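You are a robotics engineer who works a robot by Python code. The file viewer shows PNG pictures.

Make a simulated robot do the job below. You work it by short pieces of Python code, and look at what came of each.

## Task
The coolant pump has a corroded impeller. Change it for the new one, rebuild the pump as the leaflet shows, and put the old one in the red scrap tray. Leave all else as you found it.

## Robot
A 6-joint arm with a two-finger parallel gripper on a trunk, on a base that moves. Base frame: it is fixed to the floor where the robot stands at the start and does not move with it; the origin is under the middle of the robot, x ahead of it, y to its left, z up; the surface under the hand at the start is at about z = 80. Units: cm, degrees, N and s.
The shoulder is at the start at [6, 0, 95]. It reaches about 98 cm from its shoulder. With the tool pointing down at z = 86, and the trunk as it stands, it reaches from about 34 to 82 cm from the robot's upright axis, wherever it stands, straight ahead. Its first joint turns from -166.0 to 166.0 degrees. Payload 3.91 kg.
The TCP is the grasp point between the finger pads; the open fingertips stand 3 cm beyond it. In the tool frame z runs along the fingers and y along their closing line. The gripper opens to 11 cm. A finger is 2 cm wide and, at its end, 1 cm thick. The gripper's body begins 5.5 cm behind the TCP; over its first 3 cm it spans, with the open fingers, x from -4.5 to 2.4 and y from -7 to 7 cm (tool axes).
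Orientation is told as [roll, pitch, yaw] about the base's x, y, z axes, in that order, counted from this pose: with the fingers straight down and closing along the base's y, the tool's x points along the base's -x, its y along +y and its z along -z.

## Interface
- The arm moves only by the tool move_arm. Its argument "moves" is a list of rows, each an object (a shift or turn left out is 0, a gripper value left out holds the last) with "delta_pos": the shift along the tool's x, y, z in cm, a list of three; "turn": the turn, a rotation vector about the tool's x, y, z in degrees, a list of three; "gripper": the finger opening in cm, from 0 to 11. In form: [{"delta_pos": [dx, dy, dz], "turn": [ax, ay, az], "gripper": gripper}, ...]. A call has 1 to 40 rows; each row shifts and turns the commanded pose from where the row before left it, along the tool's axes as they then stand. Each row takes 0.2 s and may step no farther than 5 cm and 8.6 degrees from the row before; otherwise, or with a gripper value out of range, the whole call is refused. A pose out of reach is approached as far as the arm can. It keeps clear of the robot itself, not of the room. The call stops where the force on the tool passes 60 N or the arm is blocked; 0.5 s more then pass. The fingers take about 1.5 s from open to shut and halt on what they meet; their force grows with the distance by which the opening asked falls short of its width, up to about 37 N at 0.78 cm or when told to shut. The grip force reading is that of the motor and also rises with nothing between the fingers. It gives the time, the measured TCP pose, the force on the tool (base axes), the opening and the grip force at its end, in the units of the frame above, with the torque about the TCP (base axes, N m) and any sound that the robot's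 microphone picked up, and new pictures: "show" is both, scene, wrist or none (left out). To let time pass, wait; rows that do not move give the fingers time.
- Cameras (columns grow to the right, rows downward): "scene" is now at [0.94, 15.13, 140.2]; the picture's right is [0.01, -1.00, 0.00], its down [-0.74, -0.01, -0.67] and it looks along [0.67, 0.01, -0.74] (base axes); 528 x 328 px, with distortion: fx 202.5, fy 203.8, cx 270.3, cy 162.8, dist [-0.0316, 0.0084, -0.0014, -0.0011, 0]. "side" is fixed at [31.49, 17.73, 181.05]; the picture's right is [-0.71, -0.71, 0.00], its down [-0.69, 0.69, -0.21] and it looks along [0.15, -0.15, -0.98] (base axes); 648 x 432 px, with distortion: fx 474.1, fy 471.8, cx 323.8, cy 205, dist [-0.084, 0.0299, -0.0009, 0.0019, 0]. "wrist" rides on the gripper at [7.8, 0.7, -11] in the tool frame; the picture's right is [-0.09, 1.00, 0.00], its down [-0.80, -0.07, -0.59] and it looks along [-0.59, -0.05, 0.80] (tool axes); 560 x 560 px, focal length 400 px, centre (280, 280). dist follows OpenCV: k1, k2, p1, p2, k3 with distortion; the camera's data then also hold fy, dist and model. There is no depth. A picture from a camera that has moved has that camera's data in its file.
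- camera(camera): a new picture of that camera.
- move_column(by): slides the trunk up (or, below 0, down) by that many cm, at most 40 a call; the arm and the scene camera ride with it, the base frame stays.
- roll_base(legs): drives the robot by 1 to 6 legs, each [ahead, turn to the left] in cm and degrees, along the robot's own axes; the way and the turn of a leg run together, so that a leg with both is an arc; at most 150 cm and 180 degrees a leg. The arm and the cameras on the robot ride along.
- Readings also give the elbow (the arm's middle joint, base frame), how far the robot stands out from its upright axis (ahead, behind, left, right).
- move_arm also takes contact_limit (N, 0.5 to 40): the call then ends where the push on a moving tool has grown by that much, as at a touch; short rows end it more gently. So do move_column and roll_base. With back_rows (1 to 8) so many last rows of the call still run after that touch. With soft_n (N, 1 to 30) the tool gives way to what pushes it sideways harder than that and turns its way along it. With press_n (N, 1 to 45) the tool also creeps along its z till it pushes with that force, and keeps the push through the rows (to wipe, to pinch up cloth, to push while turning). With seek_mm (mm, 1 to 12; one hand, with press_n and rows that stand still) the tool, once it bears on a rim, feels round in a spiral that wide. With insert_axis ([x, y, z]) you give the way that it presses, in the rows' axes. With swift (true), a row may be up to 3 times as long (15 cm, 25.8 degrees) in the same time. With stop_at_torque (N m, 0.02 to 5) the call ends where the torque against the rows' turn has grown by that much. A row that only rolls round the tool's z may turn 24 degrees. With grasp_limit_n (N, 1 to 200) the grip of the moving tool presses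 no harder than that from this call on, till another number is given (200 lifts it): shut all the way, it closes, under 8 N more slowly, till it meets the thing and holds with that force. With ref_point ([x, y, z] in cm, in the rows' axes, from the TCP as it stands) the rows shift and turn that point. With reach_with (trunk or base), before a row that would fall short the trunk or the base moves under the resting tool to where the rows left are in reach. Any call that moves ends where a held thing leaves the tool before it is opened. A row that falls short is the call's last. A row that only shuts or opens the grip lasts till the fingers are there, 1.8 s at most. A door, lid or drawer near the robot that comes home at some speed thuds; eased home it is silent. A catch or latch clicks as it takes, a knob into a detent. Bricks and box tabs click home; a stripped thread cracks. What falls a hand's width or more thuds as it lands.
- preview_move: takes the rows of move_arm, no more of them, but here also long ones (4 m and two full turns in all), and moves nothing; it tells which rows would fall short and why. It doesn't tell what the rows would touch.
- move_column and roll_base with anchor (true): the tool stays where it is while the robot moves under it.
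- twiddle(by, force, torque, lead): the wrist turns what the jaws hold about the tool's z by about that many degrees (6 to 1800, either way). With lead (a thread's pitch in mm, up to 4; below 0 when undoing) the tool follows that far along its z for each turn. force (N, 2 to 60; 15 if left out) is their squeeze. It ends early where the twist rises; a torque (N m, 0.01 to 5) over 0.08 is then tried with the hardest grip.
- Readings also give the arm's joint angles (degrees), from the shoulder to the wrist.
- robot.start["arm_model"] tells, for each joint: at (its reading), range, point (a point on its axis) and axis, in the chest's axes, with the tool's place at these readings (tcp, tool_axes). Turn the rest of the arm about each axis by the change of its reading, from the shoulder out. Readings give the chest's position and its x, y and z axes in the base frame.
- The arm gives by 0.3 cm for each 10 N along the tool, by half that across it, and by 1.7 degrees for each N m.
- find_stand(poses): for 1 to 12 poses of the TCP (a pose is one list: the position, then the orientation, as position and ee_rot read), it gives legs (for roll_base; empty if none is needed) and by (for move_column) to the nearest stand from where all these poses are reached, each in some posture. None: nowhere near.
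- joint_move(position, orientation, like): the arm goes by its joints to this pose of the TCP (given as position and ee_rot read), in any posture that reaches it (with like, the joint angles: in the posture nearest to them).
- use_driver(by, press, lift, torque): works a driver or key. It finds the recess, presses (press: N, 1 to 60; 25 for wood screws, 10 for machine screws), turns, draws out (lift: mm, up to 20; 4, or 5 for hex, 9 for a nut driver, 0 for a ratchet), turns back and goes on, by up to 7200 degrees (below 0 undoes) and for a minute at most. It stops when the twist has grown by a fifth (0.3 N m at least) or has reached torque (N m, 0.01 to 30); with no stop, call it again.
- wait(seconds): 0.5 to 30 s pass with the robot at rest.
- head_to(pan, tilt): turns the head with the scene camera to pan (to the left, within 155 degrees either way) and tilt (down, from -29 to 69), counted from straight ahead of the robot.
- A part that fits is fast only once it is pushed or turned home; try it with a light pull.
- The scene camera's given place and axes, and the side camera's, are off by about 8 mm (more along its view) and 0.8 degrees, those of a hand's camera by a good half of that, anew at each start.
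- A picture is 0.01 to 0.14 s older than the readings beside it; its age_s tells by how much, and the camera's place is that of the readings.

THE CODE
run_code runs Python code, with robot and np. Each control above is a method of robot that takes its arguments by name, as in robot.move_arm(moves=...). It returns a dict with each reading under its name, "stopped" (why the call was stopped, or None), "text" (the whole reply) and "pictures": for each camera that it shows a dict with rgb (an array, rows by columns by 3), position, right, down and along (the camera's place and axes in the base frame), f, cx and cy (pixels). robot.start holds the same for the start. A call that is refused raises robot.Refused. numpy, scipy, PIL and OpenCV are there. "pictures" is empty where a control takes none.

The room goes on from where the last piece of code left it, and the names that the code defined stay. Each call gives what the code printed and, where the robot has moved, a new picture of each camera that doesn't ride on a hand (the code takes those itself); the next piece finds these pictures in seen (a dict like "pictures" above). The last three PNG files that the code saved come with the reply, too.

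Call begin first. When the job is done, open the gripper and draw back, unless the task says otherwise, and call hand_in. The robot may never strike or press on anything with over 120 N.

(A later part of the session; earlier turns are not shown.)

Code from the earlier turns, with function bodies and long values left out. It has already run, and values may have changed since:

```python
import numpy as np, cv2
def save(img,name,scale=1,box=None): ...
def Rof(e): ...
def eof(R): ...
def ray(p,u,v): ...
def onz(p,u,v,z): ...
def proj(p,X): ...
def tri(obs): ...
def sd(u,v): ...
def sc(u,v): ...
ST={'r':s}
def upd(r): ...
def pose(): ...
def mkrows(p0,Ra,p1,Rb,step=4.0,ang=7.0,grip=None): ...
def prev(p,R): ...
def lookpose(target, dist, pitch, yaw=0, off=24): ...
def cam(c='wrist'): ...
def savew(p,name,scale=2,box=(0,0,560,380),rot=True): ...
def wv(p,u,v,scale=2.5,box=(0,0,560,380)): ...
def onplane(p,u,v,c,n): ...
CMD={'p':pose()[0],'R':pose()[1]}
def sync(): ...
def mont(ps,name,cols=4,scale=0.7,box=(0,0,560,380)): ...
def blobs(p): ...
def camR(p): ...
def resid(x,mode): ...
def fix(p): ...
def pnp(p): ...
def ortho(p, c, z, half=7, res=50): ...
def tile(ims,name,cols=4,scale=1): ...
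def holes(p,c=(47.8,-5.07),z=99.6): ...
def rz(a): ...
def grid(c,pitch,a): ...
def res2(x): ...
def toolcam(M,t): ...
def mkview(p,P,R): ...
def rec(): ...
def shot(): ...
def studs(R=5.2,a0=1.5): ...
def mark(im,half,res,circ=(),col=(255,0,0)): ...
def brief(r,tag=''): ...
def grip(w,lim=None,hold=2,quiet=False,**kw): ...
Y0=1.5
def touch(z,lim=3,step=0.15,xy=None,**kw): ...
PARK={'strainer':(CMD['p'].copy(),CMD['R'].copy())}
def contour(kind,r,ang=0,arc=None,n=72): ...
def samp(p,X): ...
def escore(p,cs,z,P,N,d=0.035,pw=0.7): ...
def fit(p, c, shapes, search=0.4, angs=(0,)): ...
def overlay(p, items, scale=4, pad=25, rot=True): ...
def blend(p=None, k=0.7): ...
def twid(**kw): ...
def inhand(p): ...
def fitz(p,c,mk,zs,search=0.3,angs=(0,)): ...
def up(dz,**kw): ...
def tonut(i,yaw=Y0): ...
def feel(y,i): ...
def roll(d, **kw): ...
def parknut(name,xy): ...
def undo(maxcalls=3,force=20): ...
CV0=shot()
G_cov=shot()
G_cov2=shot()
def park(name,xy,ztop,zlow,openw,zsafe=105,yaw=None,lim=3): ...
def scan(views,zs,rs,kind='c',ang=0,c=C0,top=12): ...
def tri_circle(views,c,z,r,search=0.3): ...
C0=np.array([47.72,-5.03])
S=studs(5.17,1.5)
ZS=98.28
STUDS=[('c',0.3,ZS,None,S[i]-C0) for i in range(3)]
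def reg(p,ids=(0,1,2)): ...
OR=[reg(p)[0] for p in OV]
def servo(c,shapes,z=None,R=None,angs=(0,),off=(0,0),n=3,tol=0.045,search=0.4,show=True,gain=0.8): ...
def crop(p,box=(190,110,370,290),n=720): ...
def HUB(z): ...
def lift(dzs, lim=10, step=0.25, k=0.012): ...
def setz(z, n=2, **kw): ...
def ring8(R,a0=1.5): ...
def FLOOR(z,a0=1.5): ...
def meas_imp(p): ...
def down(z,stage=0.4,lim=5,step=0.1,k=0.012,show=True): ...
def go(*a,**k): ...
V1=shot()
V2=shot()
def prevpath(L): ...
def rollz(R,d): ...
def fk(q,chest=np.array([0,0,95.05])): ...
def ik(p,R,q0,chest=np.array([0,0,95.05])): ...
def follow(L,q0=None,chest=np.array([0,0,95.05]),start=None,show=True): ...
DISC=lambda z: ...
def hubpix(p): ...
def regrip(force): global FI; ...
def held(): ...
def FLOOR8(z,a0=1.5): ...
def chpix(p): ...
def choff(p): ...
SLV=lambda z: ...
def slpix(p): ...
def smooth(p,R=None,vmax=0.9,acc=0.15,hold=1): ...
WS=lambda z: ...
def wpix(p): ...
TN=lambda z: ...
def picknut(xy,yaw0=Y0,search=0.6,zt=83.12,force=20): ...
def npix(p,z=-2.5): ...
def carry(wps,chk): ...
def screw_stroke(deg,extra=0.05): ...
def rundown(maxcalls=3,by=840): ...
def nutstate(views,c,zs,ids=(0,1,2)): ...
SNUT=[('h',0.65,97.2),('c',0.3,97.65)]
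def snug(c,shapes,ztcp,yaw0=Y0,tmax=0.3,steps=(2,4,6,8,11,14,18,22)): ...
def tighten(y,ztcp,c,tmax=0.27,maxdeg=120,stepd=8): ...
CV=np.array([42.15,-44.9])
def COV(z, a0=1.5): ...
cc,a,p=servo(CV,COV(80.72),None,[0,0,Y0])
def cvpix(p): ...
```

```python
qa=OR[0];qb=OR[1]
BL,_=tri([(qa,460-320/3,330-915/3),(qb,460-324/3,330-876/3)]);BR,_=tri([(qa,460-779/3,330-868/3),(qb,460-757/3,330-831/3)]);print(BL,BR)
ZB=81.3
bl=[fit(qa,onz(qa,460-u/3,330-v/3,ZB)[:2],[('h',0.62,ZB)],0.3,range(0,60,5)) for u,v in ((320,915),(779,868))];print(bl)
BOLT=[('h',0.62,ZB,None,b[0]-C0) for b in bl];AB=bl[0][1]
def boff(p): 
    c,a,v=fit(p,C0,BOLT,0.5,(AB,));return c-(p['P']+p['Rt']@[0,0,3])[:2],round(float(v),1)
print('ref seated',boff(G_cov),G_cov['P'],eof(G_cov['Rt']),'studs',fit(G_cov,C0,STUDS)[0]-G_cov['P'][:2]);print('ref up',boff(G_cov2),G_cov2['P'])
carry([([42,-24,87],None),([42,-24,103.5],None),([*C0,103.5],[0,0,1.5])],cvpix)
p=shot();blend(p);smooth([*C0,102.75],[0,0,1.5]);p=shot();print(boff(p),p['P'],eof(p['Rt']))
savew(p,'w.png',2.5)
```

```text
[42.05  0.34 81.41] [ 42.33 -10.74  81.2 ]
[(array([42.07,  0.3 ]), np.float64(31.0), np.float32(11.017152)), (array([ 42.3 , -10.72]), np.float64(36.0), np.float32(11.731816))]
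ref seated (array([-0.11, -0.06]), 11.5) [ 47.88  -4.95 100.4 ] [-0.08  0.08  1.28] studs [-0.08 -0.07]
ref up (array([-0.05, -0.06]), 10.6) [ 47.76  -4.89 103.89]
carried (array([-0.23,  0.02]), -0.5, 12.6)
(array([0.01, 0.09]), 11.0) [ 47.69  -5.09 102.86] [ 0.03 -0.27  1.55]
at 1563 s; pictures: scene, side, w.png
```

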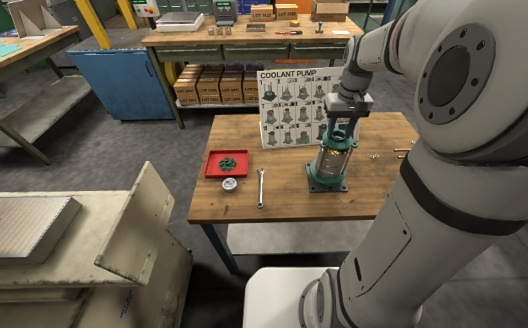

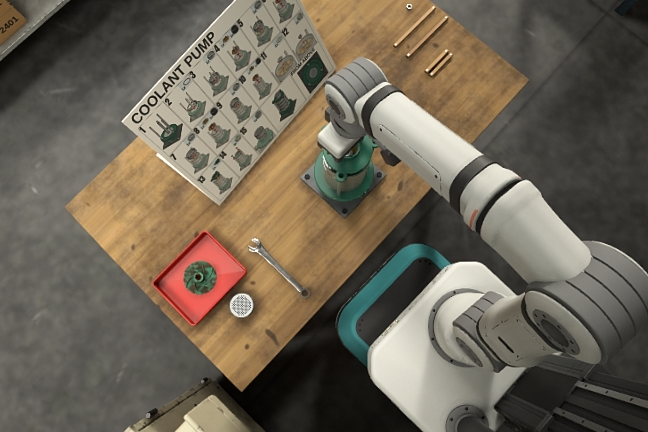

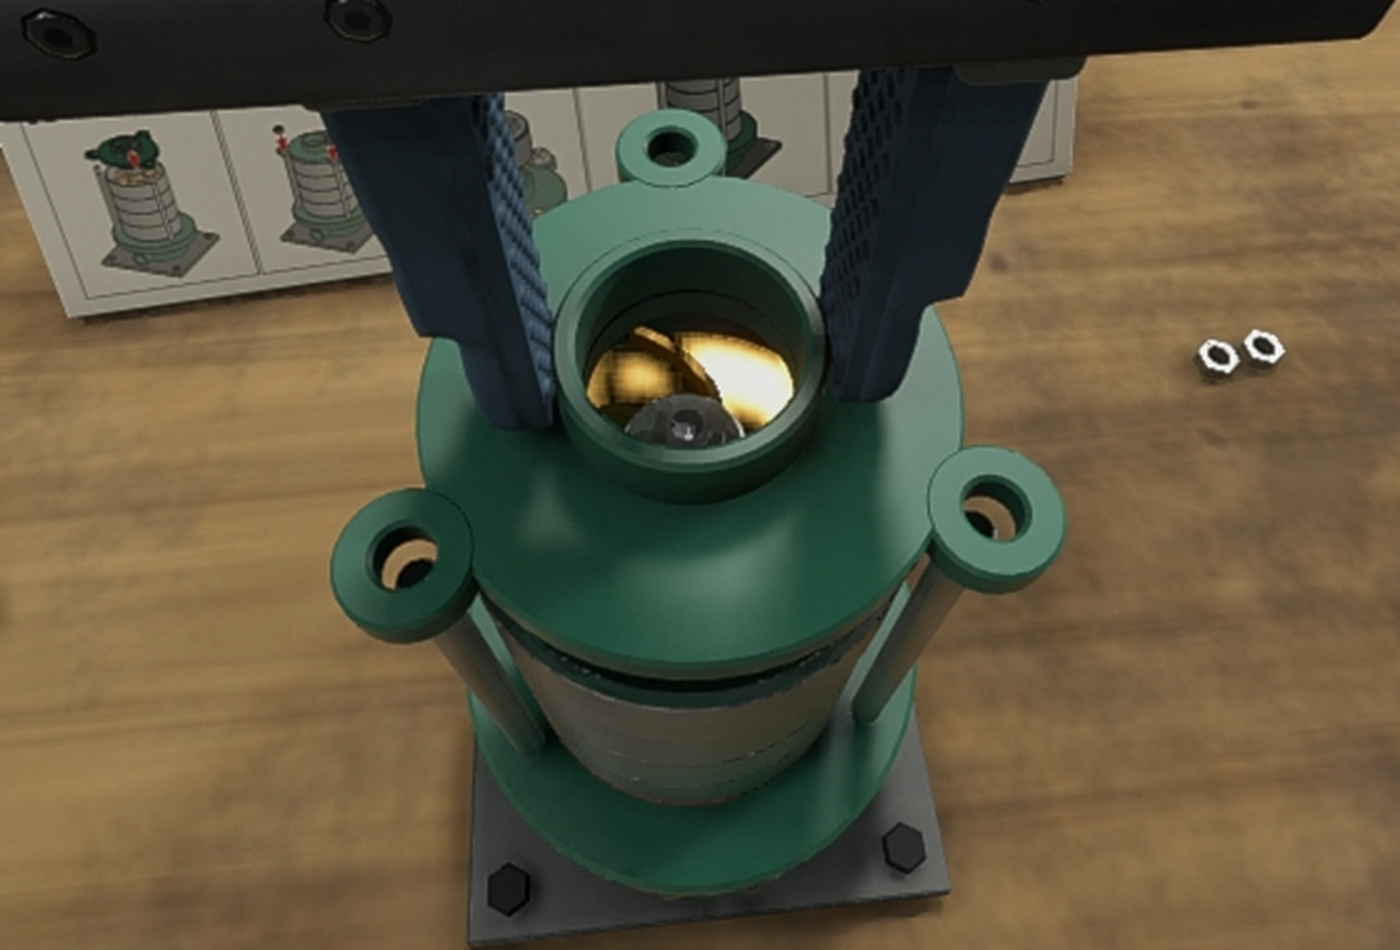

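```python
def cvfit(p):
    q=inhand(p);L=[(fit(q,(0,0),COV(z,a0),0.16),a0,z) for z in (-3.2,-3.3,-3.4,-3.5,-3.6,-3.7) for a0 in (-1,-0.5,0,0.5)];(c,a,v),a0,z=max(L,key=lambda t:t[0][2]);return c,a0,z,round(float(v),1)
f0=cvfit(G_cov);f1=cvfit(p);print(f0,f1)
# wanted: bolts offset = ref + (in-hand now - in-hand then)
want=np.array([-0.09,-0.06])+f1[0]-f0[0];d=boff(p)[0]-want;print(want,d)
go(CMD['p']+[*d,0],[0,0,1.3+f0[1]-f1[1]],hold=2,quiet=True);p=shot();print(boff(p)[0]-want,eof(p['Rt']))
r=down(101.3,0.35,5,0.1)
p=shot();savew(p,'w.png',2.5)
```

```text
(array([-0.1 ,  0.03]), 0, -3.2, 14.8) (array([ 0.03, -0.04]), -0.5, -3.6, 16.6)
[ 0.04 -0.13] [-0.03  0.22]
[ 0.09 -0.01] [-0.01 -0.28  2.03]
  z 102.4 [47.66, -4.92, 102.36] F [ 1.15 -1.47 -0.96] T [-0.02, -0.02, -0.01]
  z 102.05 [47.52, -4.99, 102.04] F [-0.07 -2.33 -3.6 ] T [-0.11, 0.02, -0.04]
  z 101.7 [47.52, -4.98, 101.59] F [ 1.99 -0.76 -3.62] T [-0.02, -0.1, 0.01]
  z 101.35 [47.61, -4.98, 101.37] F [ 0.05 -0.1  -4.04] T [-0.03, -0.03, 0.0]
  z 101.3 [47.62, -4.99, 101.37] F [ 0.01 -0.65 -4.25] T [-0.01, 0.0, -0.01]
at 1572 s; pictures: scene, side, w.png
```

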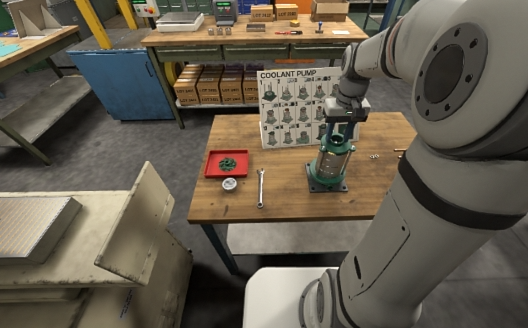

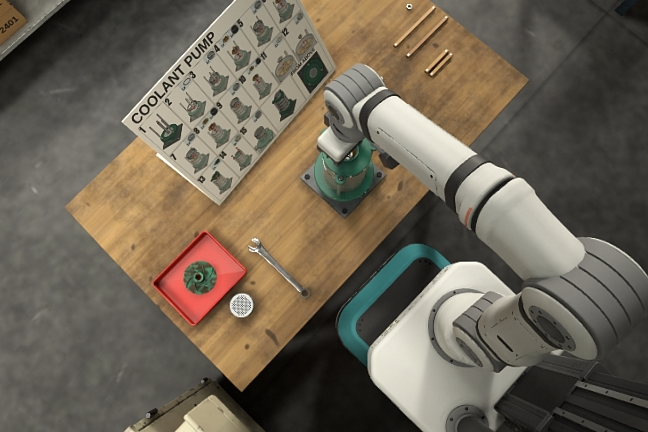

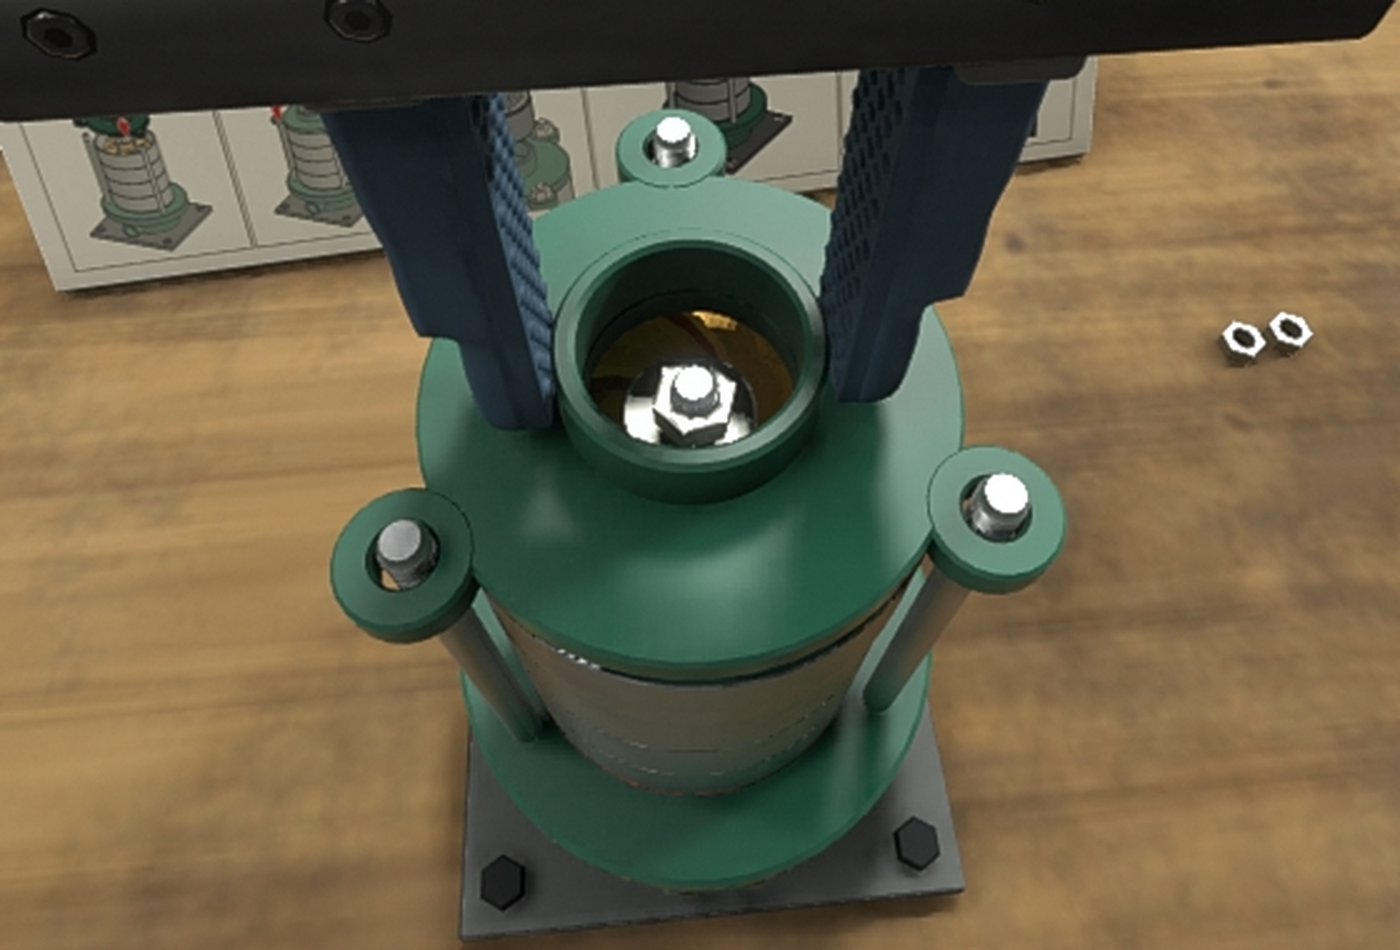

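```python
go(CMD['p']+[0.06,-0.07,-0.15],hold=2,quiet=True)
r=touch(100.1,lim=7,step=0.07,hold=2);p0=shot()
grip(6,quiet=True);up(3.3,step=0.6,hold=2,quiet=True);go([*C0,104],[0,0,Y0],hold=2,quiet=True);p=shot();blend(p)
for q in (p,CV0):
    q=reg(q)[0];print([(z,fit(q,C0,COV(z),0.16)) for z in (97.0,97.1)])
tile([crop(p,(140,80,420,320)),crop(CV0,(140,80,420,320))],'m.png',2)
```

```text
t 1575.4 p [47.62, -4.92, 100.69] e [0.0, -0.3, 2.0] F [0.7, -0.8, -1.5] T [0.01, 0.0, -0.01] op 4.34 g 36.8 stop stopped in row 11: the force on the tool changed by as much as was asked; the commanded pose now lies on the row's line, as far along as the tool got
   >> stopped in row 11: the force on the tool changed by as much as was asked; the commanded pose now lies on the row's line, as far along as the tool got
[(97.0, (array([47.79, -4.98]), 0, np.float32(12.913847))), (97.1, (array([47.77, -4.97]), 0, np.float32(13.690455)))]
[(97.0, (array([47.82, -4.98]), 0, np.float32(13.537266))), (97.1, (array([47.76, -5.03]), 0, np.float32(14.042755)))]
at 1579 s; pictures: scene, side, m.png
```

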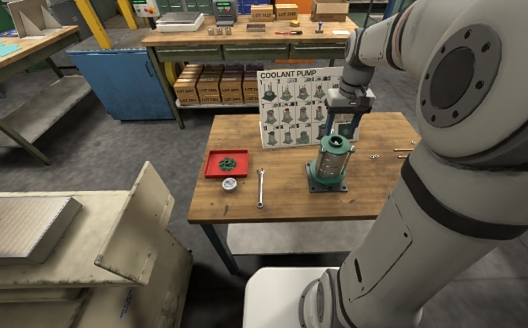

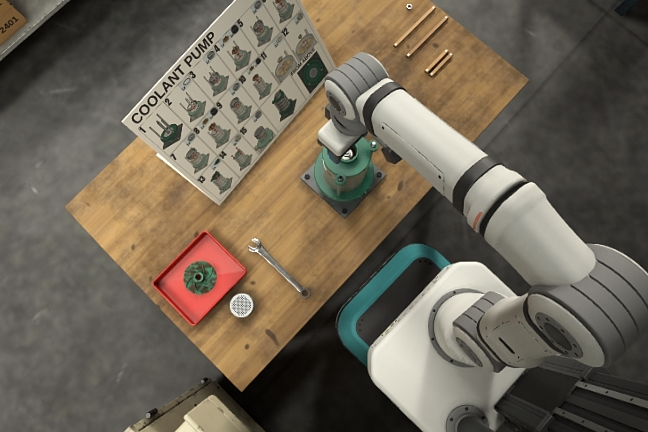

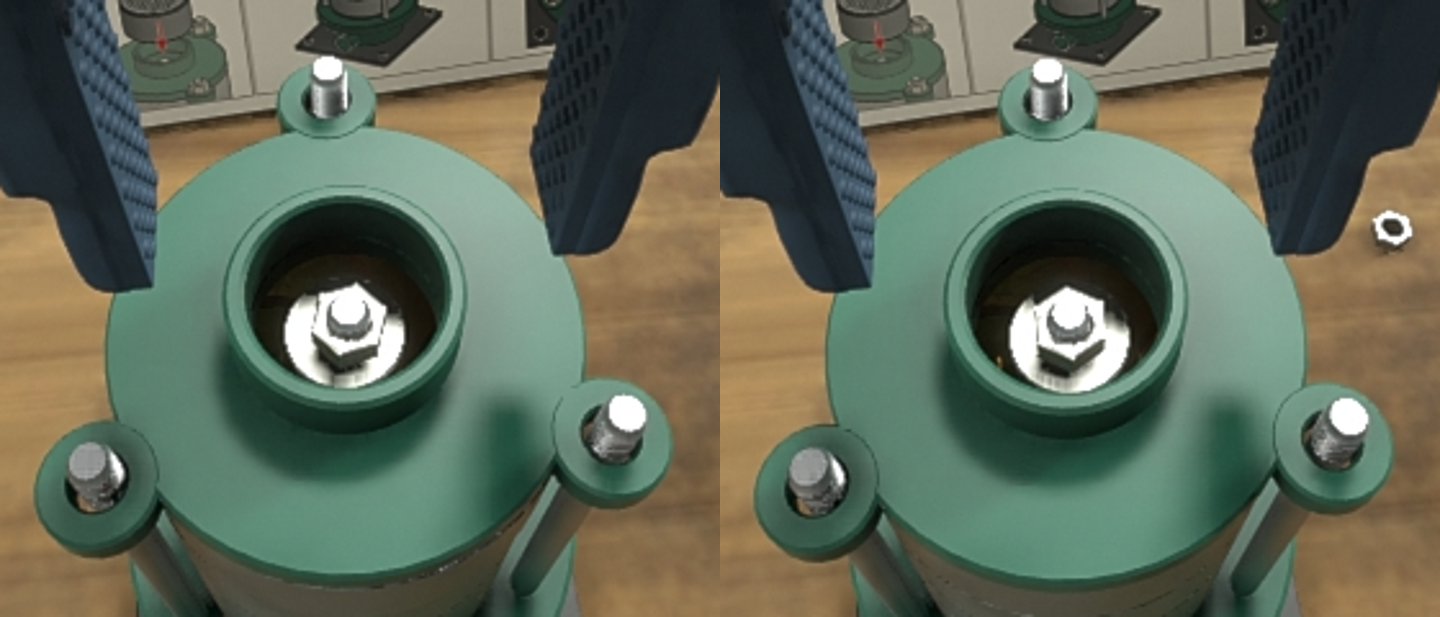

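```python
NP=[onz(*wv(V1,807,606),80.58)[:2],onz(*wv(V1,861,592),80.58)[:2],onz(*wv(V2,893,499),80.58)[:2]];print(NP)
m=(NP[0]+NP[1])/2
go([*m,103],quiet=True,grip=4);go([*m,87],step=2.5,hold=2,quiet=True);p=shot();blend(p)
F2=[fit(p,c,TN(80.58),0.5,range(0,60,4)) for c in NP[:2]];print(F2)
save(mark(ortho(p,m,80.58,3,100),3,100),'m.png')
prevpath([([*NP[2],90],[0,0,0]),([*NP[2],82.9],[0,0,0])])
```

```text
[array([ 57.69, -25.89]), array([ 57.98, -27.81]), array([ 66.5 , -47.33])]
[(array([ 57.7 , -25.93]), np.float64(37.0), np.float32(27.06945)), (array([ 58.01, -27.83]), np.float64(38.0), np.float32(26.290884))]
2 would fall short: row 1, 2 (row 1: the arm is stretched; short by 1.3 cm and 0.0 degrees; another posture of the arm reaches the last pose; with reach_with the robot looks for a place from which the rows are in reach)
at 1583 s; pictures: scene, side, m.png
```

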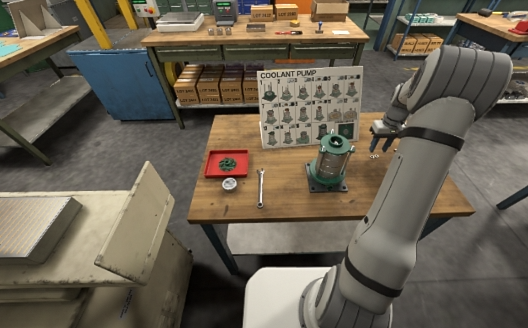

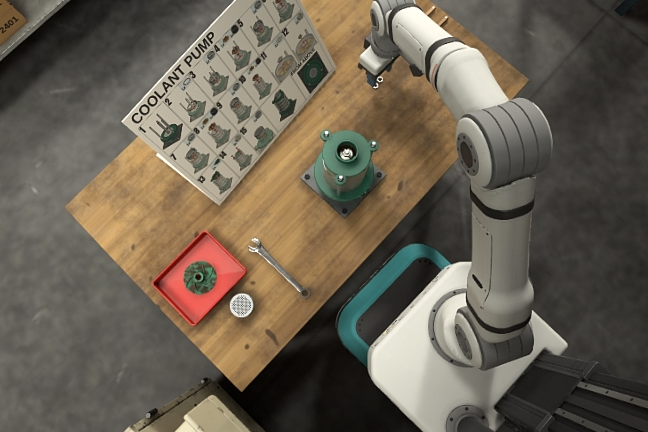

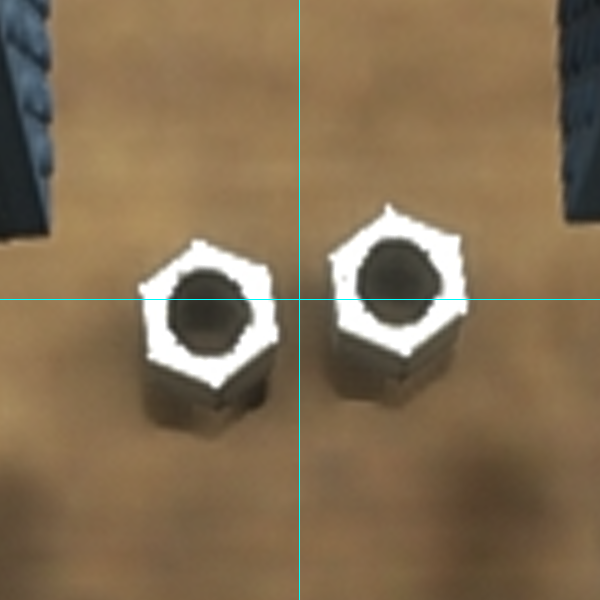

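```python
def picknut2(c,y,force=20,a0=None,zsafe=92):
    c=np.array(c)
    go([*c,max(87,min(CMD['p'][2],zsafe))],[0,0,y],quiet=True,grip=2.4,hold=1);blend();go([*c,85],[0,0,y],step=2,hold=2,quiet=True)
    cc,a,p=servo(c,TN(80.58),None,None,angs=np.arange(0,60,4),search=0.4)
    go([*c,83.8],[0,0,y],step=0.4,contact_limit=3,quiet=True)
    r=touch(82.5,lim=2.5,step=0.08,quiet=True);assert r['stopped'];zt=r['position'][2];assert zt<83.25,zt
    up(0.17,quiet=True,hold=1);grip(0,force,hold=4);zg=ST['r']['position'][2]
    smooth([*c,85]);p=shot();print('in hand',npix(p),'zg',zg,'table touch',zt);held();return p
def overstud(i,yaw):
    blend();smooth([*S[i],103.3],[0,0,yaw],hold=2)
    sh=[('c',0.3,ZS)]
    cc,a,p=servo(S[i],sh,None,[0,0,yaw],n=3,off=(-npix(shot(),-2.57)[0][0],0),search=0.3)
    col=fit(p,cc+C0-S[i],[('c',1.83,98.5)],0.25)[0]-cc   # collar as seen from this stud
    smooth([*CMD['p'][:2],102.0],hold=2)
    off=-npix(shot(),-2.57)[0][0];print('off',off,'collar',col)
    cc,a,p=servo(S[i],[('c',1.83,98.5,None,col)],None,[0,0,yaw],n=3,off=(off,0),search=0.25,show=False)
    return p
p1=picknut2(F2[0][0],-63)
carry([([57.7,-25.9,103.5],[0,0,-20]),([*S[0],103.5],[0,0,Y0])],npix)
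p0=overstud(0,Y0)
r=down(100.4,0.3,3.5,0.07)
p=shot();tile([crop(q,(230,170,330,270),480) for q in (p1,p0,p)],'m.png',3)
```

```text
servo 0 fit [ 57.77 -26.01] 37.0 25.3 d [-0.02 -0.13] dz -0.01 [ -0.05  -0.01 -62.6 ]
 servo 1 fit [ 57.79 -25.99] 37.0 24.1 d [-0.02  0.01] dz -0.07 [ -0.02   0.03 -62.61]
 t 1590.9 p [57.63, -25.99, 82.91] e [0.0, 0.0, -63.1] F [-0.1, -0.4, 1.0] T [0.02, 0.0, -0.02] op 2.33 g 0.1 stop stopped in row 13: the force on the tool changed by as much as was asked; the commanded pose now lies on the row's line, as far along as the tool got
   >> stopped in row 13: the force on the tool changed by as much as was asked; the commanded pose now lies on the row's line, as far along as the tool got
grip t 1593.6 p [57.71, -25.97, 83.08] e [0.0, 0.0, -63.1] F [0.04, -0.02, 0.07] T [0.02, 0.0, -0.03] op 1.25 g 18.7 stop None
in hand (array([-0.01, -0.01]), np.float64(93.0), 18.9) zg 83.08 table touch 82.91
carried (array([-0.01,  0.02]), np.float64(90.0), 22.1)
 servo 0 fit [52.94 -4.83] 0 22.9 d [-0.01  0.11] dz 0.01 [0.14 0.27 1.32]
 servo 1 fit [52.92 -4.87] 0 22.6 d [-0.03  0.02] dz -0.06 [0.15 0.25 1.35]
off -0.039999999999999765 collar [-5.12 -0.14]
 servo 0 fit [53.02 -4.87] 0 14.9 d [0.   0.03] dz 0.06 [0.13 0.21 1.36]
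  z 101.75 [52.86, -4.89, 101.61] F [-0.16  0.15 -0.14] T [0.01, 0.01, 0.0]
  z 101.45 [52.97, -4.81, 101.42] F [ 0.12 -0.46 -0.14] T [0.02, -0.02, -0.01]
  z 101.15 [52.83, -4.95, 101.19] F [ 0.74  0.07 -0.09] T [-0.03, 0.03, 0.02]
  z 100.85 [52.72, -4.85, 100.82] F [ 2.37 -0.11 -0.13] T [0.0, -0.07, 0.0]
 t 1616.1 p [52.93, -4.84, 100.8] e [0.1, 0.3, 1.4] F [0.0, 0.0, 1.4] T [0.05, -0.01, -0.02] op 1.25 g 18.9 stop stopped in row 1: the force on the tool changed by as much as was asked; the commanded pose now lies on the row's line, as far along as the tool got
   >> stopped in row 1: the force on the tool changed by as much as was asked; the commanded pose now lies on the row's line, as far along as the tool got
at 1616 s; pictures: scene, side, o.png, m.png
```

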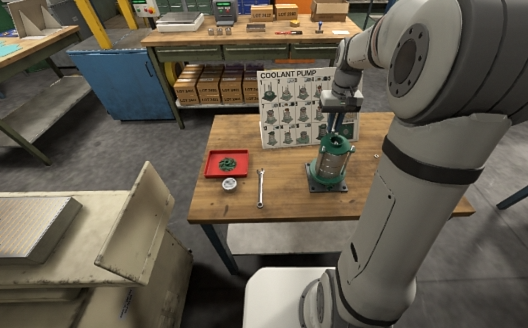

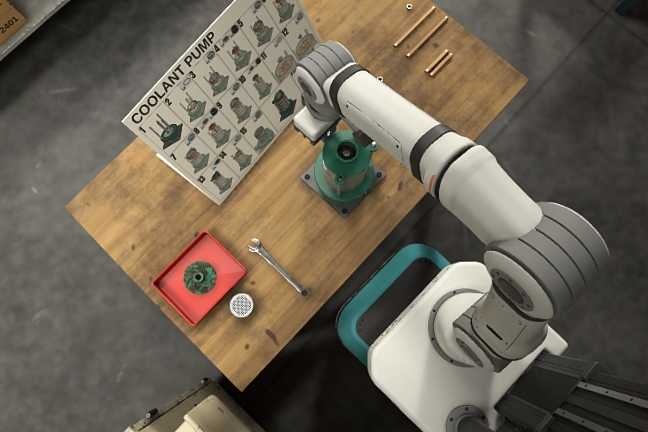

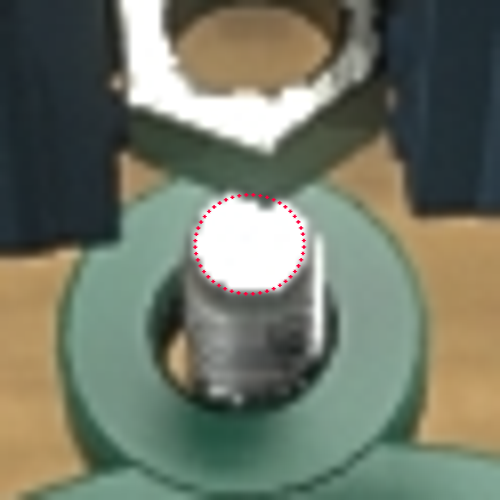

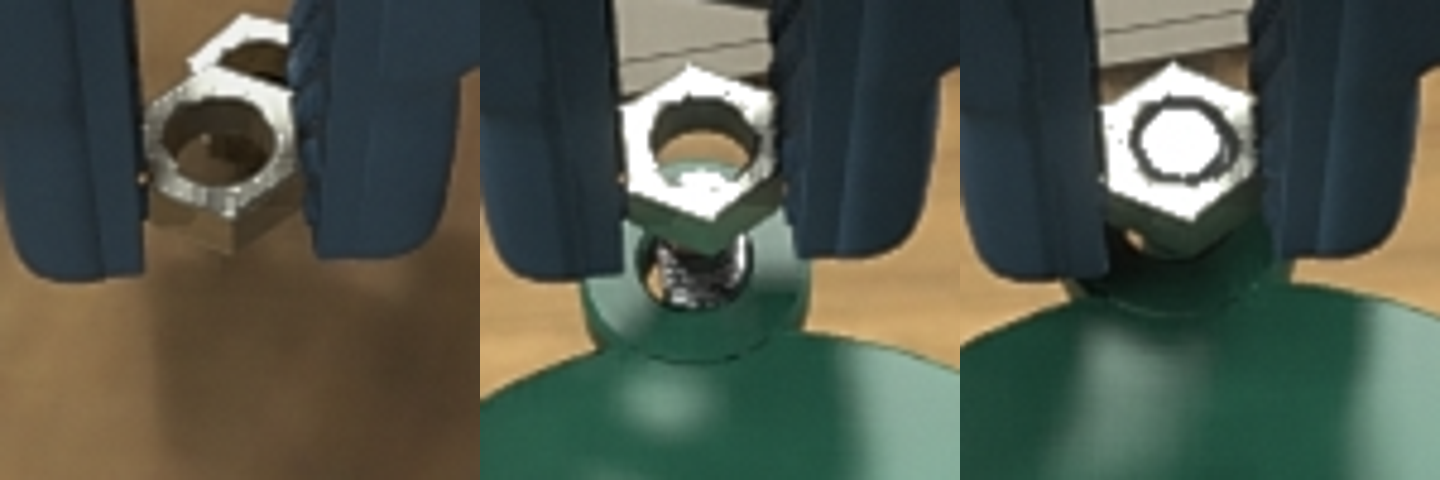

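```python
def startnut():
    screw_stroke(120)
    r=up(0.22,step=0.05,contact_limit=6,hold=3);Fz=r.get('mean force',r['wrist_force'])[2]
    took=Fz<-2 or bool(r['stopped'])
    if r['stopped']: go(CMD['p']-[0,0,0.1],hold=1,quiet=True)
    else: up(-0.22,step=0.08,hold=2)
    print('took',took);return took
took=startnut()
if took:
    grip(2.2,quiet=True);roll(120,quiet=True,hold=1);r=rundown(3)
save(crop(shot(),(220,160,340,280)),'w.png')
```

```text
stroke t 1619.1 p [52.89, -4.85, 100.75] e [-0.1, 0.0, -118.7] F [-0.34, -0.44, 2.59] T [-0.01, -0.02, -0.01] op 1.25 g 19.0 stop None
 t 1620.9 p [52.89, -4.85, 100.75] e [-0.2, -0.1, -118.4] F [-0.41, -0.34, -1.93] T [0.02, 0.01, -0.01] op 1.25 g 19.4 stop None
 t 1622.0 p [52.89, -4.85, 100.75] e [-0.1, -0.1, -118.4] F [-0.84, 0.17, 2.52] T [0.03, 0.0, -0.02] op 1.25 g 19.1 stop None
took False
at 1622 s; pictures: scene, side, w.png
```

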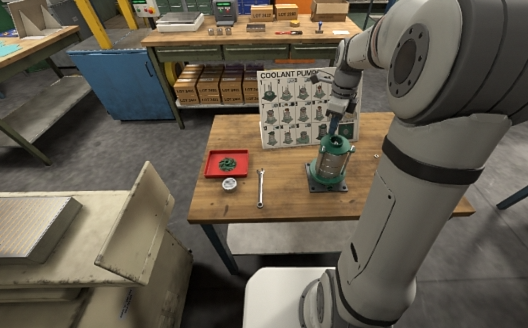

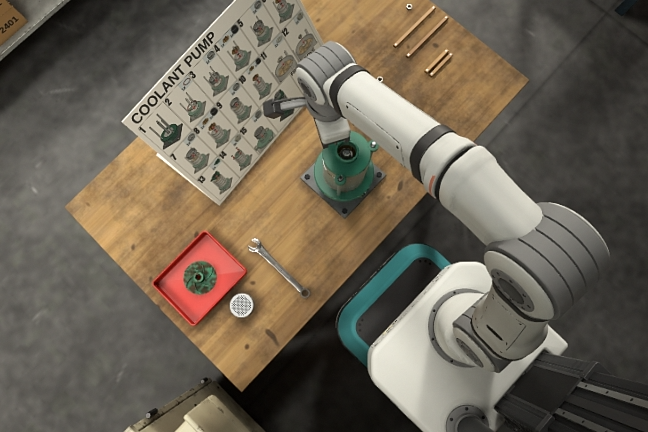

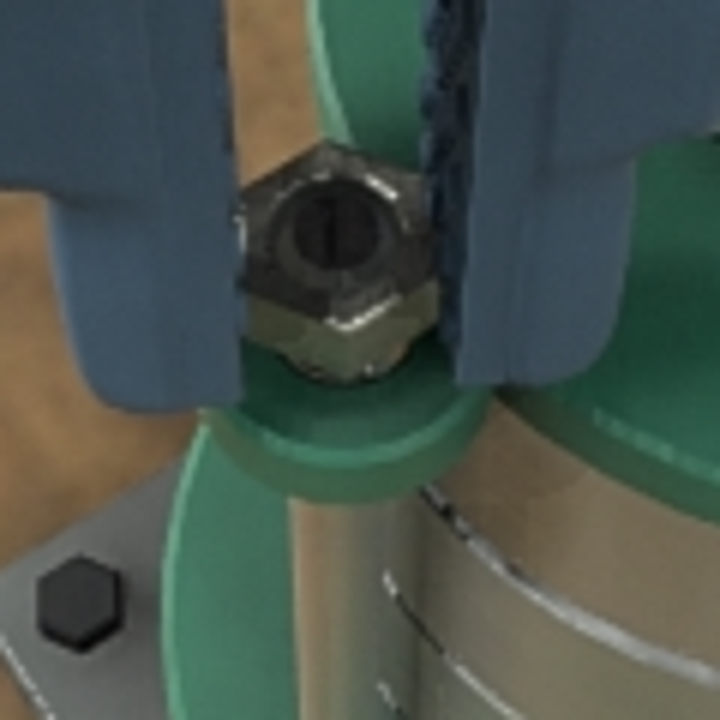

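```python
def startnut():
    screw_stroke(120,0.03)
    r=up(0.3,step=0.06,contact_limit=7,hold=3);Fz=r.get('mean force',r['wrist_force'])[2]
    took=Fz<-1.5 or bool(r['stopped'])
    if not r['stopped']: up(-0.25,step=0.08,hold=2)
    print('took',took);return took
up(0.06,quiet=True);grip(2.2,quiet=True);roll(120,quiet=True,hold=1);r=rundown(3)
save(crop(shot(),(220,160,340,280)),'w.png')
```

```text
twiddle t 1673.5 p [52.9, -4.86, 100.3] e [0.4, -0.6, -119.5] F [0.08, 0.06, 0.02] T [0.01, 0.0, 0.06] op 2.14 g 0.0 stop None
   >> fingers rolled: 840.0
   >> strokes: 6
twiddle t 1711.0 p [52.82, -4.77, 100.14] e [0.0, 0.4, -133.1] F [-0.08, 0.18, 0.29] T [0.0, 0.01, -0.02] op 2.16 g 0.1 stop it turns too hard, or the strokes slip, at about 0.13 N m
   >> fingers rolled: 480.0
   >> strokes: 5
   >> stopped: it turns too hard, or the strokes slip, at about 0.13 N m
total 1320.0
at 1711 s; pictures: scene, side, w.png
```

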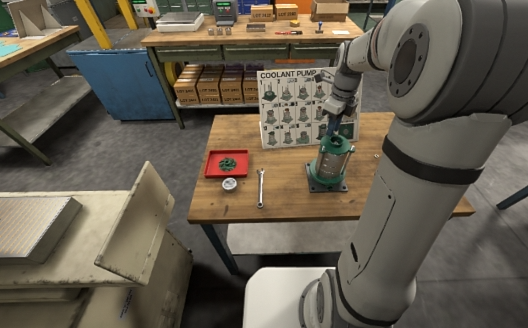

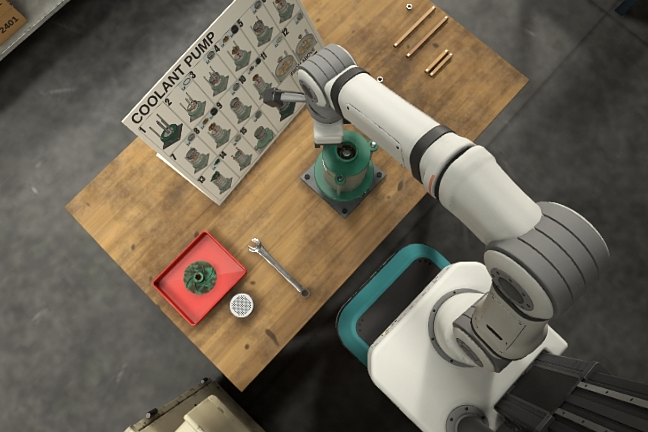

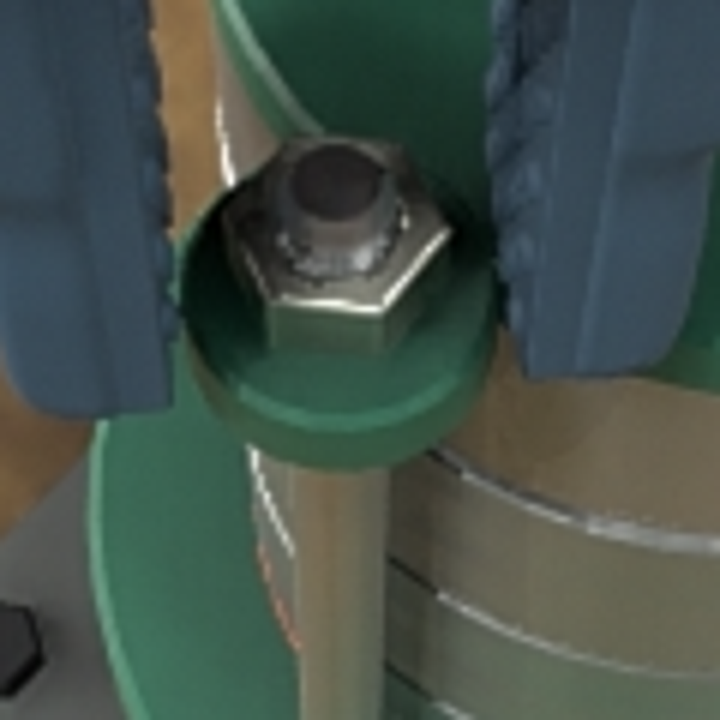

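```python
up(3.5,step=0.7,quiet=True);go(None,[0,0,-60],quiet=True);go([58,-27.8,103.5],[0,0,8],quiet=True,grip=2.4);go([58,-27.8,87],step=2.5,quiet=True,hold=2);p=shot();blend(p)
c,a,v=fit(p,(58,-27.8),TN(80.58),0.6,range(0,60,4));y=8+((a-90-8+30)%60-30);print(c,a,v,y)
p1=picknut2(c,y)
carry([([58,-27.8,103.5],None),([50,-12,103.5],[0,0,60]),([*S[1],103.5],[0,0,121.5])],npix)
p0=overstud(1,121.5)
r=down(100.4,0.3,3.5,0.07)
p=shot();tile([crop(q,(230,170,330,270),480) for q in (p1,p0,p)],'m.png',3)
```

```text
[ 58.12 -27.91] 37.0 26.240456 7.0
 servo 0 fit [ 58.08 -27.9 ] 37.0 27.5 d [ 0.01 -0.02] dz -0.03 [-0.16  0.08  7.12]
 t 1724.9 p [57.89, -27.84, 83.05] e [0.3, 0.0, 7.1] F [-0.7, -0.8, 0.1] T [0.0, -0.02, 0.02] op 2.44 g 0.1 stop stopped in row 12: the force on the tool changed by as much as was asked; the commanded pose now lies on the row's line, as far along as the tool got
   >> stopped in row 12: the force on the tool changed by as much as was asked; the commanded pose now lies on the row's line, as far along as the tool got
grip t 1727.3 p [58.17, -27.82, 83.07] e [0.4, 0.0, 7.1] F [0.0, 0.04, 0.0] T [0.03, 0.0, -0.01] op 1.22 g 18.0 stop None
in hand (array([-0.07,  0.01]), np.float64(89.0), 23.2) zg 83.07 table touch 83.05
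carried (array([-0.11, -0.  ]), np.float64(91.0), 21.1)
 servo 0 fit [45.03 -0.64] 0 21.7 d [-0.13  0.04] dz 0.11 [ -0.02  -0.16 121.65]
 servo 1 fit [44.96 -0.59] 0 23.0 d [-0.04  0.04] dz -0.0 [  0.02  -0.11 121.64]
 servo 2 fit [44.97 -0.6 ] 0 23.2 d [-0.03  0.03] dz -0.0 [  0.02  -0.11 121.65]
off 0.06000000000000018 collar [ 2.81 -4.32]
 servo 0 fit [45.05 -0.63] 0 17.0 d [ 0.03 -0.03] dz 0.09 [ -0.    -0.1  121.69]
 servo 1 fit [45.06 -0.64] 0 17.6 d [ 0.06 -0.04] dz 0.09 [  0.    -0.11 121.69]
 servo 2 fit [44.89 -0.65] 0 17.1 d [-0.09  0.07] dz 0.09 [  0.    -0.18 121.66]
  z 101.78 [44.84, -0.5, 101.6] F [ 0.28 -0.12  0.01] T [-0.01, 0.01, 0.01]
  z 101.48 [44.84, -0.62, 101.45] F [ 0.37 -0.16  0.  ] T [-0.03, 0.01, 0.02]
  z 101.18 [44.88, -0.47, 101.26] F [-1.85  0.79 -0.26] T [0.01, 0.05, 0.01]
 t 1753.3 p [44.81, -0.57, 100.86] e [0.0, -0.2, 121.7] F [-0.5, 0.1, 1.8] T [0.01, -0.03, 0.02] op 1.22 g 18.1 stop stopped in row 5: the force on the tool changed by as much as was asked; the commanded pose now lies on the row's line, as far along as the tool got
   >> stopped in row 5: the force on the tool changed by as much as was asked; the commanded pose now lies on the row's line, as far along as the tool got
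at 1753 s; pictures: scene, side, o.png, m.png
```

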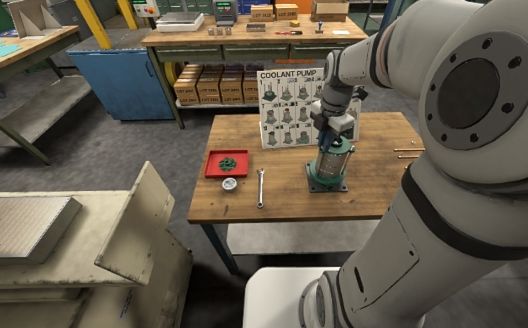

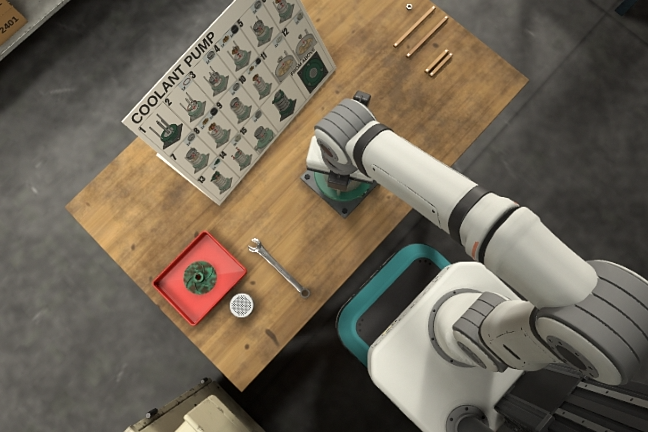

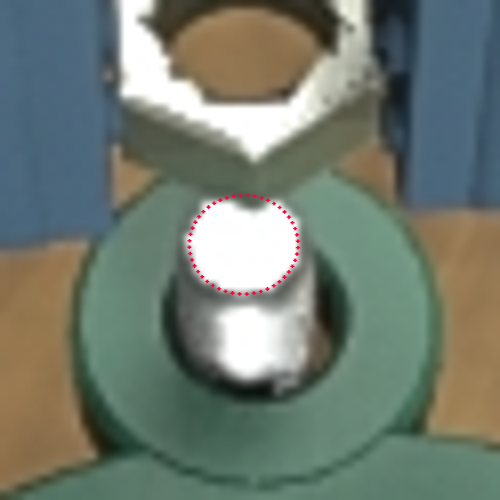

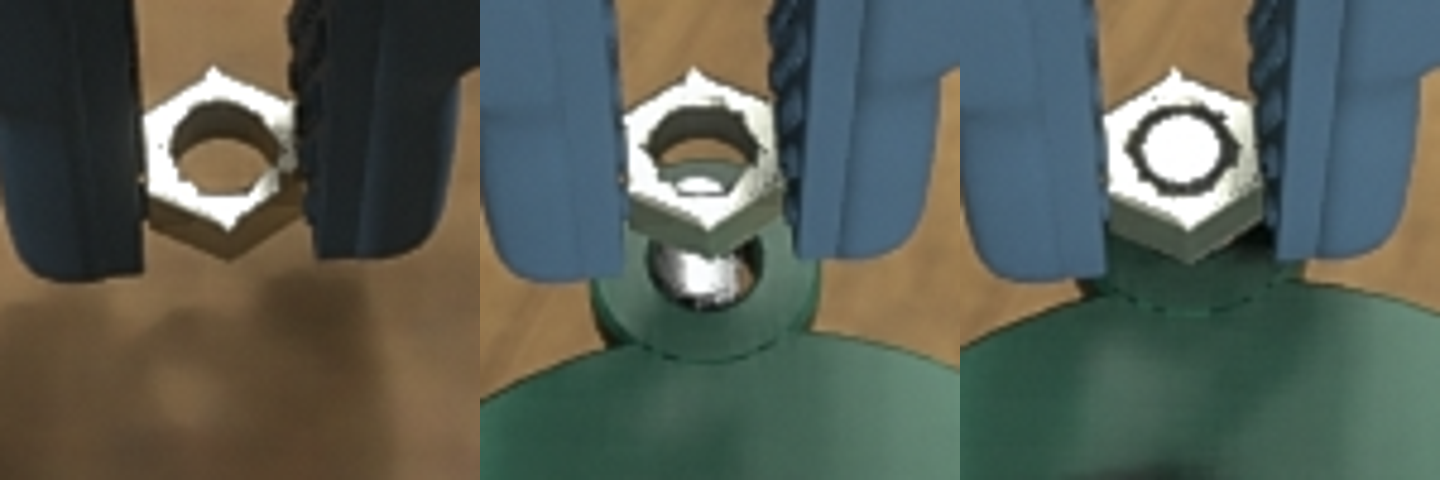

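```python
import inspect
took=startnut()
p=shot();save(p,'a.png') if False else None
from PIL import Image
Image.fromarray(p['rgb']).save('a.png')
```

```text
stroke t 1756.3 p [44.93, -0.62, 100.75] e [0.3, 0.1, 1.2] F [2.8, -0.4, 0.22] T [0.0, -0.04, -0.01] op 1.22 g 18.3 stop None
 t 1758.1 p [44.93, -0.62, 100.76] e [0.4, 0.0, 1.3] F [2.4, -0.3, 0.8] T [-0.04, -0.04, 0.0] op 1.22 g 18.5 stop stopped in row 6: the force on the tool changed by as much as was asked; the commanded pose now lies on the row's line, as far along as the tool got
   >> stopped in row 6: the force on the tool changed by as much as was asked; the commanded pose now lies on the row's line, as far along as the tool got
took True
at 1758 s; pictures: scene, side, a.png
```

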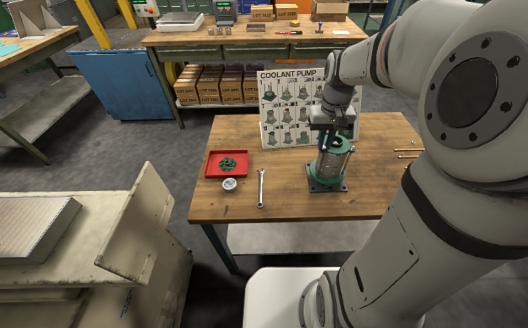

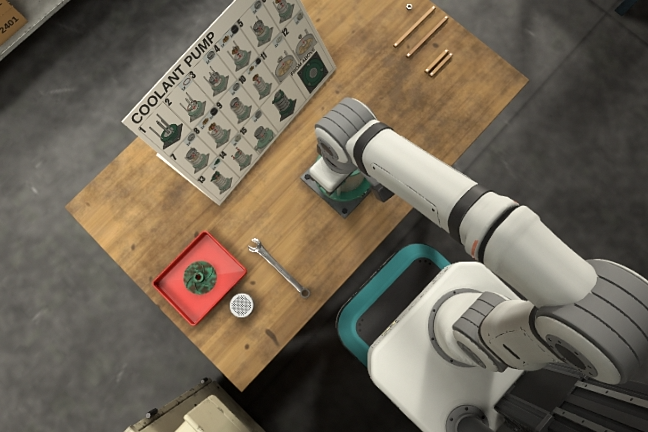

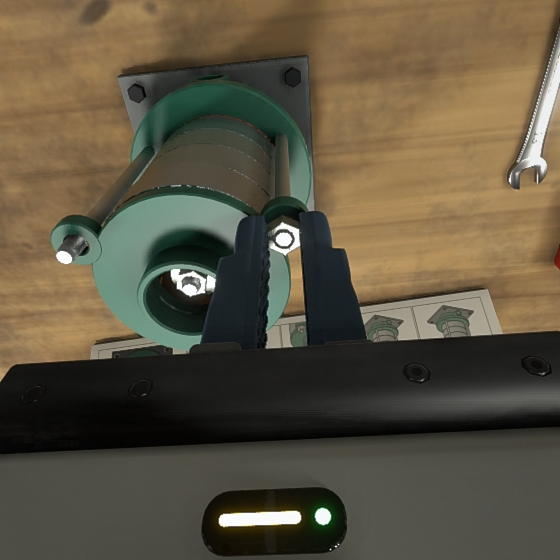

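```python
grip(2.2,hold=3)
r=roll(120,quiet=True);brief(r)
r=rundown(3)
print(r['text'])
```

```text
grip t 1759.3 p [44.95, -0.64, 100.89] e [0.4, 0.0, 1.3] F [0.95, -0.07, 0.07] T [0.04, 0.02, -0.04] op 2.26 g 0.0 stop None
 t 1763.3 p [44.99, -0.54, 100.77] e [0.7, 0.0, 121.4] F [0.8, 0.3, -0.7] T [-0.01, 0.03, 0.0] op 2.26 g 0.0 stop None
twiddle t 1809.7 p [44.93, -0.53, 100.36] e [-1.1, 1.0, 0.7] F [-0.09, -0.1, -0.34] T [0.0, -0.03, 0.02] op 2.14 g 0.1 stop None
   >> fingers rolled: 840.0
   >> strokes: 6
twiddle t 1843.0 p [44.9, -0.56, 100.35] e [-1.0, -0.4, -65.5] F [-0.08, -0.09, 0.24] T [0.0, -0.01, -0.02] op 2.12 g 0.1 stop it turns too hard, or the strokes slip, at about 0.16 N m
   >> fingers rolled: 426.0
   >> strokes: 5
   >> stopped: it turns too hard, or the strokes slip, at about 0.16 N m
total 1266.0
clock: 1843.0
position: [44.9, -0.56, 100.35]
ee_rot: [-1.0, -0.4, -65.5]
wrist_force: [-1.4, 0.3, -0.1]
mean force: [-0.08, -0.09, 0.24]
wrist_torque: [0.0, -0.01, -0.02]
opening: 2.12
grip_force: 0.1
joint angles: [0.4, 1.5, 0.0, 116.7, -0.9, 62.6, 65.4]
elbow: [10.98, 0.1, 134.79]
trunk travel left (down, up): [-37.5, 23.5]
robot x, y, heading: [-0.38, -0.21, -0.1]
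stands out: [51.2, 26.0, 26.3, 26.3]
chest position: [-0.06, 0.0, 94.99]
chest axes: [[1.0, 0.0, 0.0], [0.0, 1.0, 0.0], [0.0, 0.0, 1.0]]
head pan, tilt: [0.7, 47.8]
fingers rolled: 426.0
strokes: 5
stopped: it turns too hard, or the strokes slip, at about 0.16 N m
at 1843 s; pictures: scene, side
```

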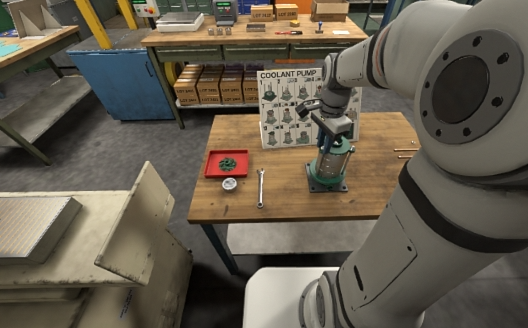

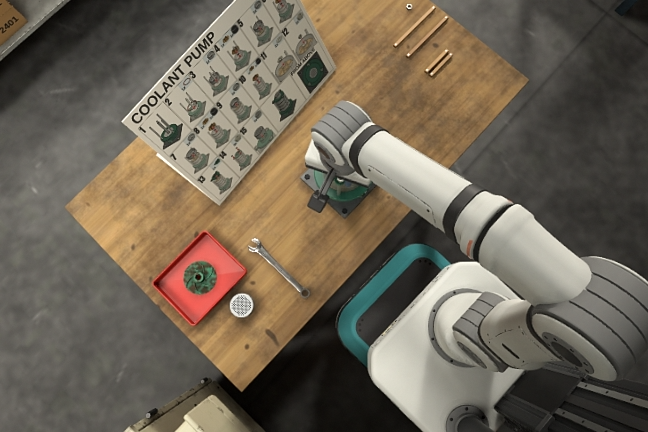

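```python
grip(2.4,hold=1);up(2.5,step=0.6,quiet=True)
go([*S[1],104],[0,0,1.5],quiet=True,hold=2);blend()
p=shot();Image.fromarray(p['rgb']).save('a.png')
print(NP, PARK)
for yaw in (0,-30,-60,-90,30):
    print(yaw,robot.find_stand(poses=[[66.5,-47.33,z,0,0,yaw] for z in (83,87,92)])['text'])
```

```text
grip t 1843.6 p [44.91, -0.55, 100.33] e [-1.0, -0.4, -65.5] F [0.1, -0.26, 0.26] T [0.01, -0.03, 0.0] op 2.4 g 0.3 stop None
[array([ 57.69, -25.89]), array([ 57.98, -27.81]), array([ 66.5 , -47.33])] {'strainer': (array([43. , 30. , 83.6]), array([[-1.  , -0.03,  0.  ],
       [-0.03,  1.  ,  0.  ],
       [ 0.  ,  0.  , -1.  ]])), 'nut0': (array([ 57.92, -18.  ,  83.25]), array([[-1.  , -0.03, -0.  ],
       [-0.03,  1.  , -0.  ],
       [ 0.  , -0.  , -1.  ]])), 'nut1': (array([ 58.08, -22.72,  82.91]), array([[-1.  , -0.03,  0.  ],
       [-0.03,  1.  ,  0.  ],
       [-0.  ,  0.  , -1.  ]])), 'nut2': (array([ 57.96, -26.99,  83.21]), array([[-1.  , -0.02, -0.  ],
       [-0.02,  1.  , -0.  ],
       [ 0.  , -0.  , -1.  ]])), 'cover': (array([ 42.07, -44.97,  84.01]), array([[-1.  , -0.02,  0.  ],
       [-0.02,  1.  , -0.  ],
       [ 0.  , -0.  , -1.  ]])), 'snut': (array([ 54.01, -22.4 ,  83.  ]), array([[-1.  , -0.02,  0.  ],
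       [-0.02,  1.  ,  0.  ],
       [-0.  ,  0.  , -1.  ]])), 'washer': (array([ 51.26, -40.9 ,  83.44]), array([[ 0.03, -1.  ,  0.  ],
       [-1.  , -0.03,  0.  ],
       [-0.  , -0.  , -1.  ]])), 'imp4': (array([ 49.94, -30.87,  84.14]), array([[-1.  , -0.03, -0.  ],
       [-0.03,  1.  , -0.  ],
       [ 0.  , -0.  , -1.  ]])), 'sleeve': (array([ 50.08, -21.39,  83.48]), array([[-1.  , -0.03,  0.  ],
       [-0.03,  1.  ,  0.  ],
       [-0.  ,  0.  , -1.  ]])), 'chamber': (array([ 40.51, -28.01,  83.5 ]), array([[-1.  , -0.03, -0.  ],
       [-0.03,  1.  ,  0.  ],
       [ 0.  ,  0.  , -1.  ]]))}
0 legs: [[0.0, -71.6], [23.72, 0.0], [0.0, 71.6]]
by: 0.0
-30 legs: [[0.0, -71.6], [23.72, 0.0], [0.0, 71.6]]
by: 0.0
-60 legs: [[0.0, -71.6], [23.72, 0.0], [0.0, 71.6]]
by: 0.0
-90 legs: [[0.0, -71.6], [23.72, 0.0], [0.0, 71.6]]
by: 0.0
30 legs: [[0.0, -71.6], [23.72, 0.0], [0.0, 71.6]]
by: 0.0
at 1847 s; pictures: scene, side, a.png
```

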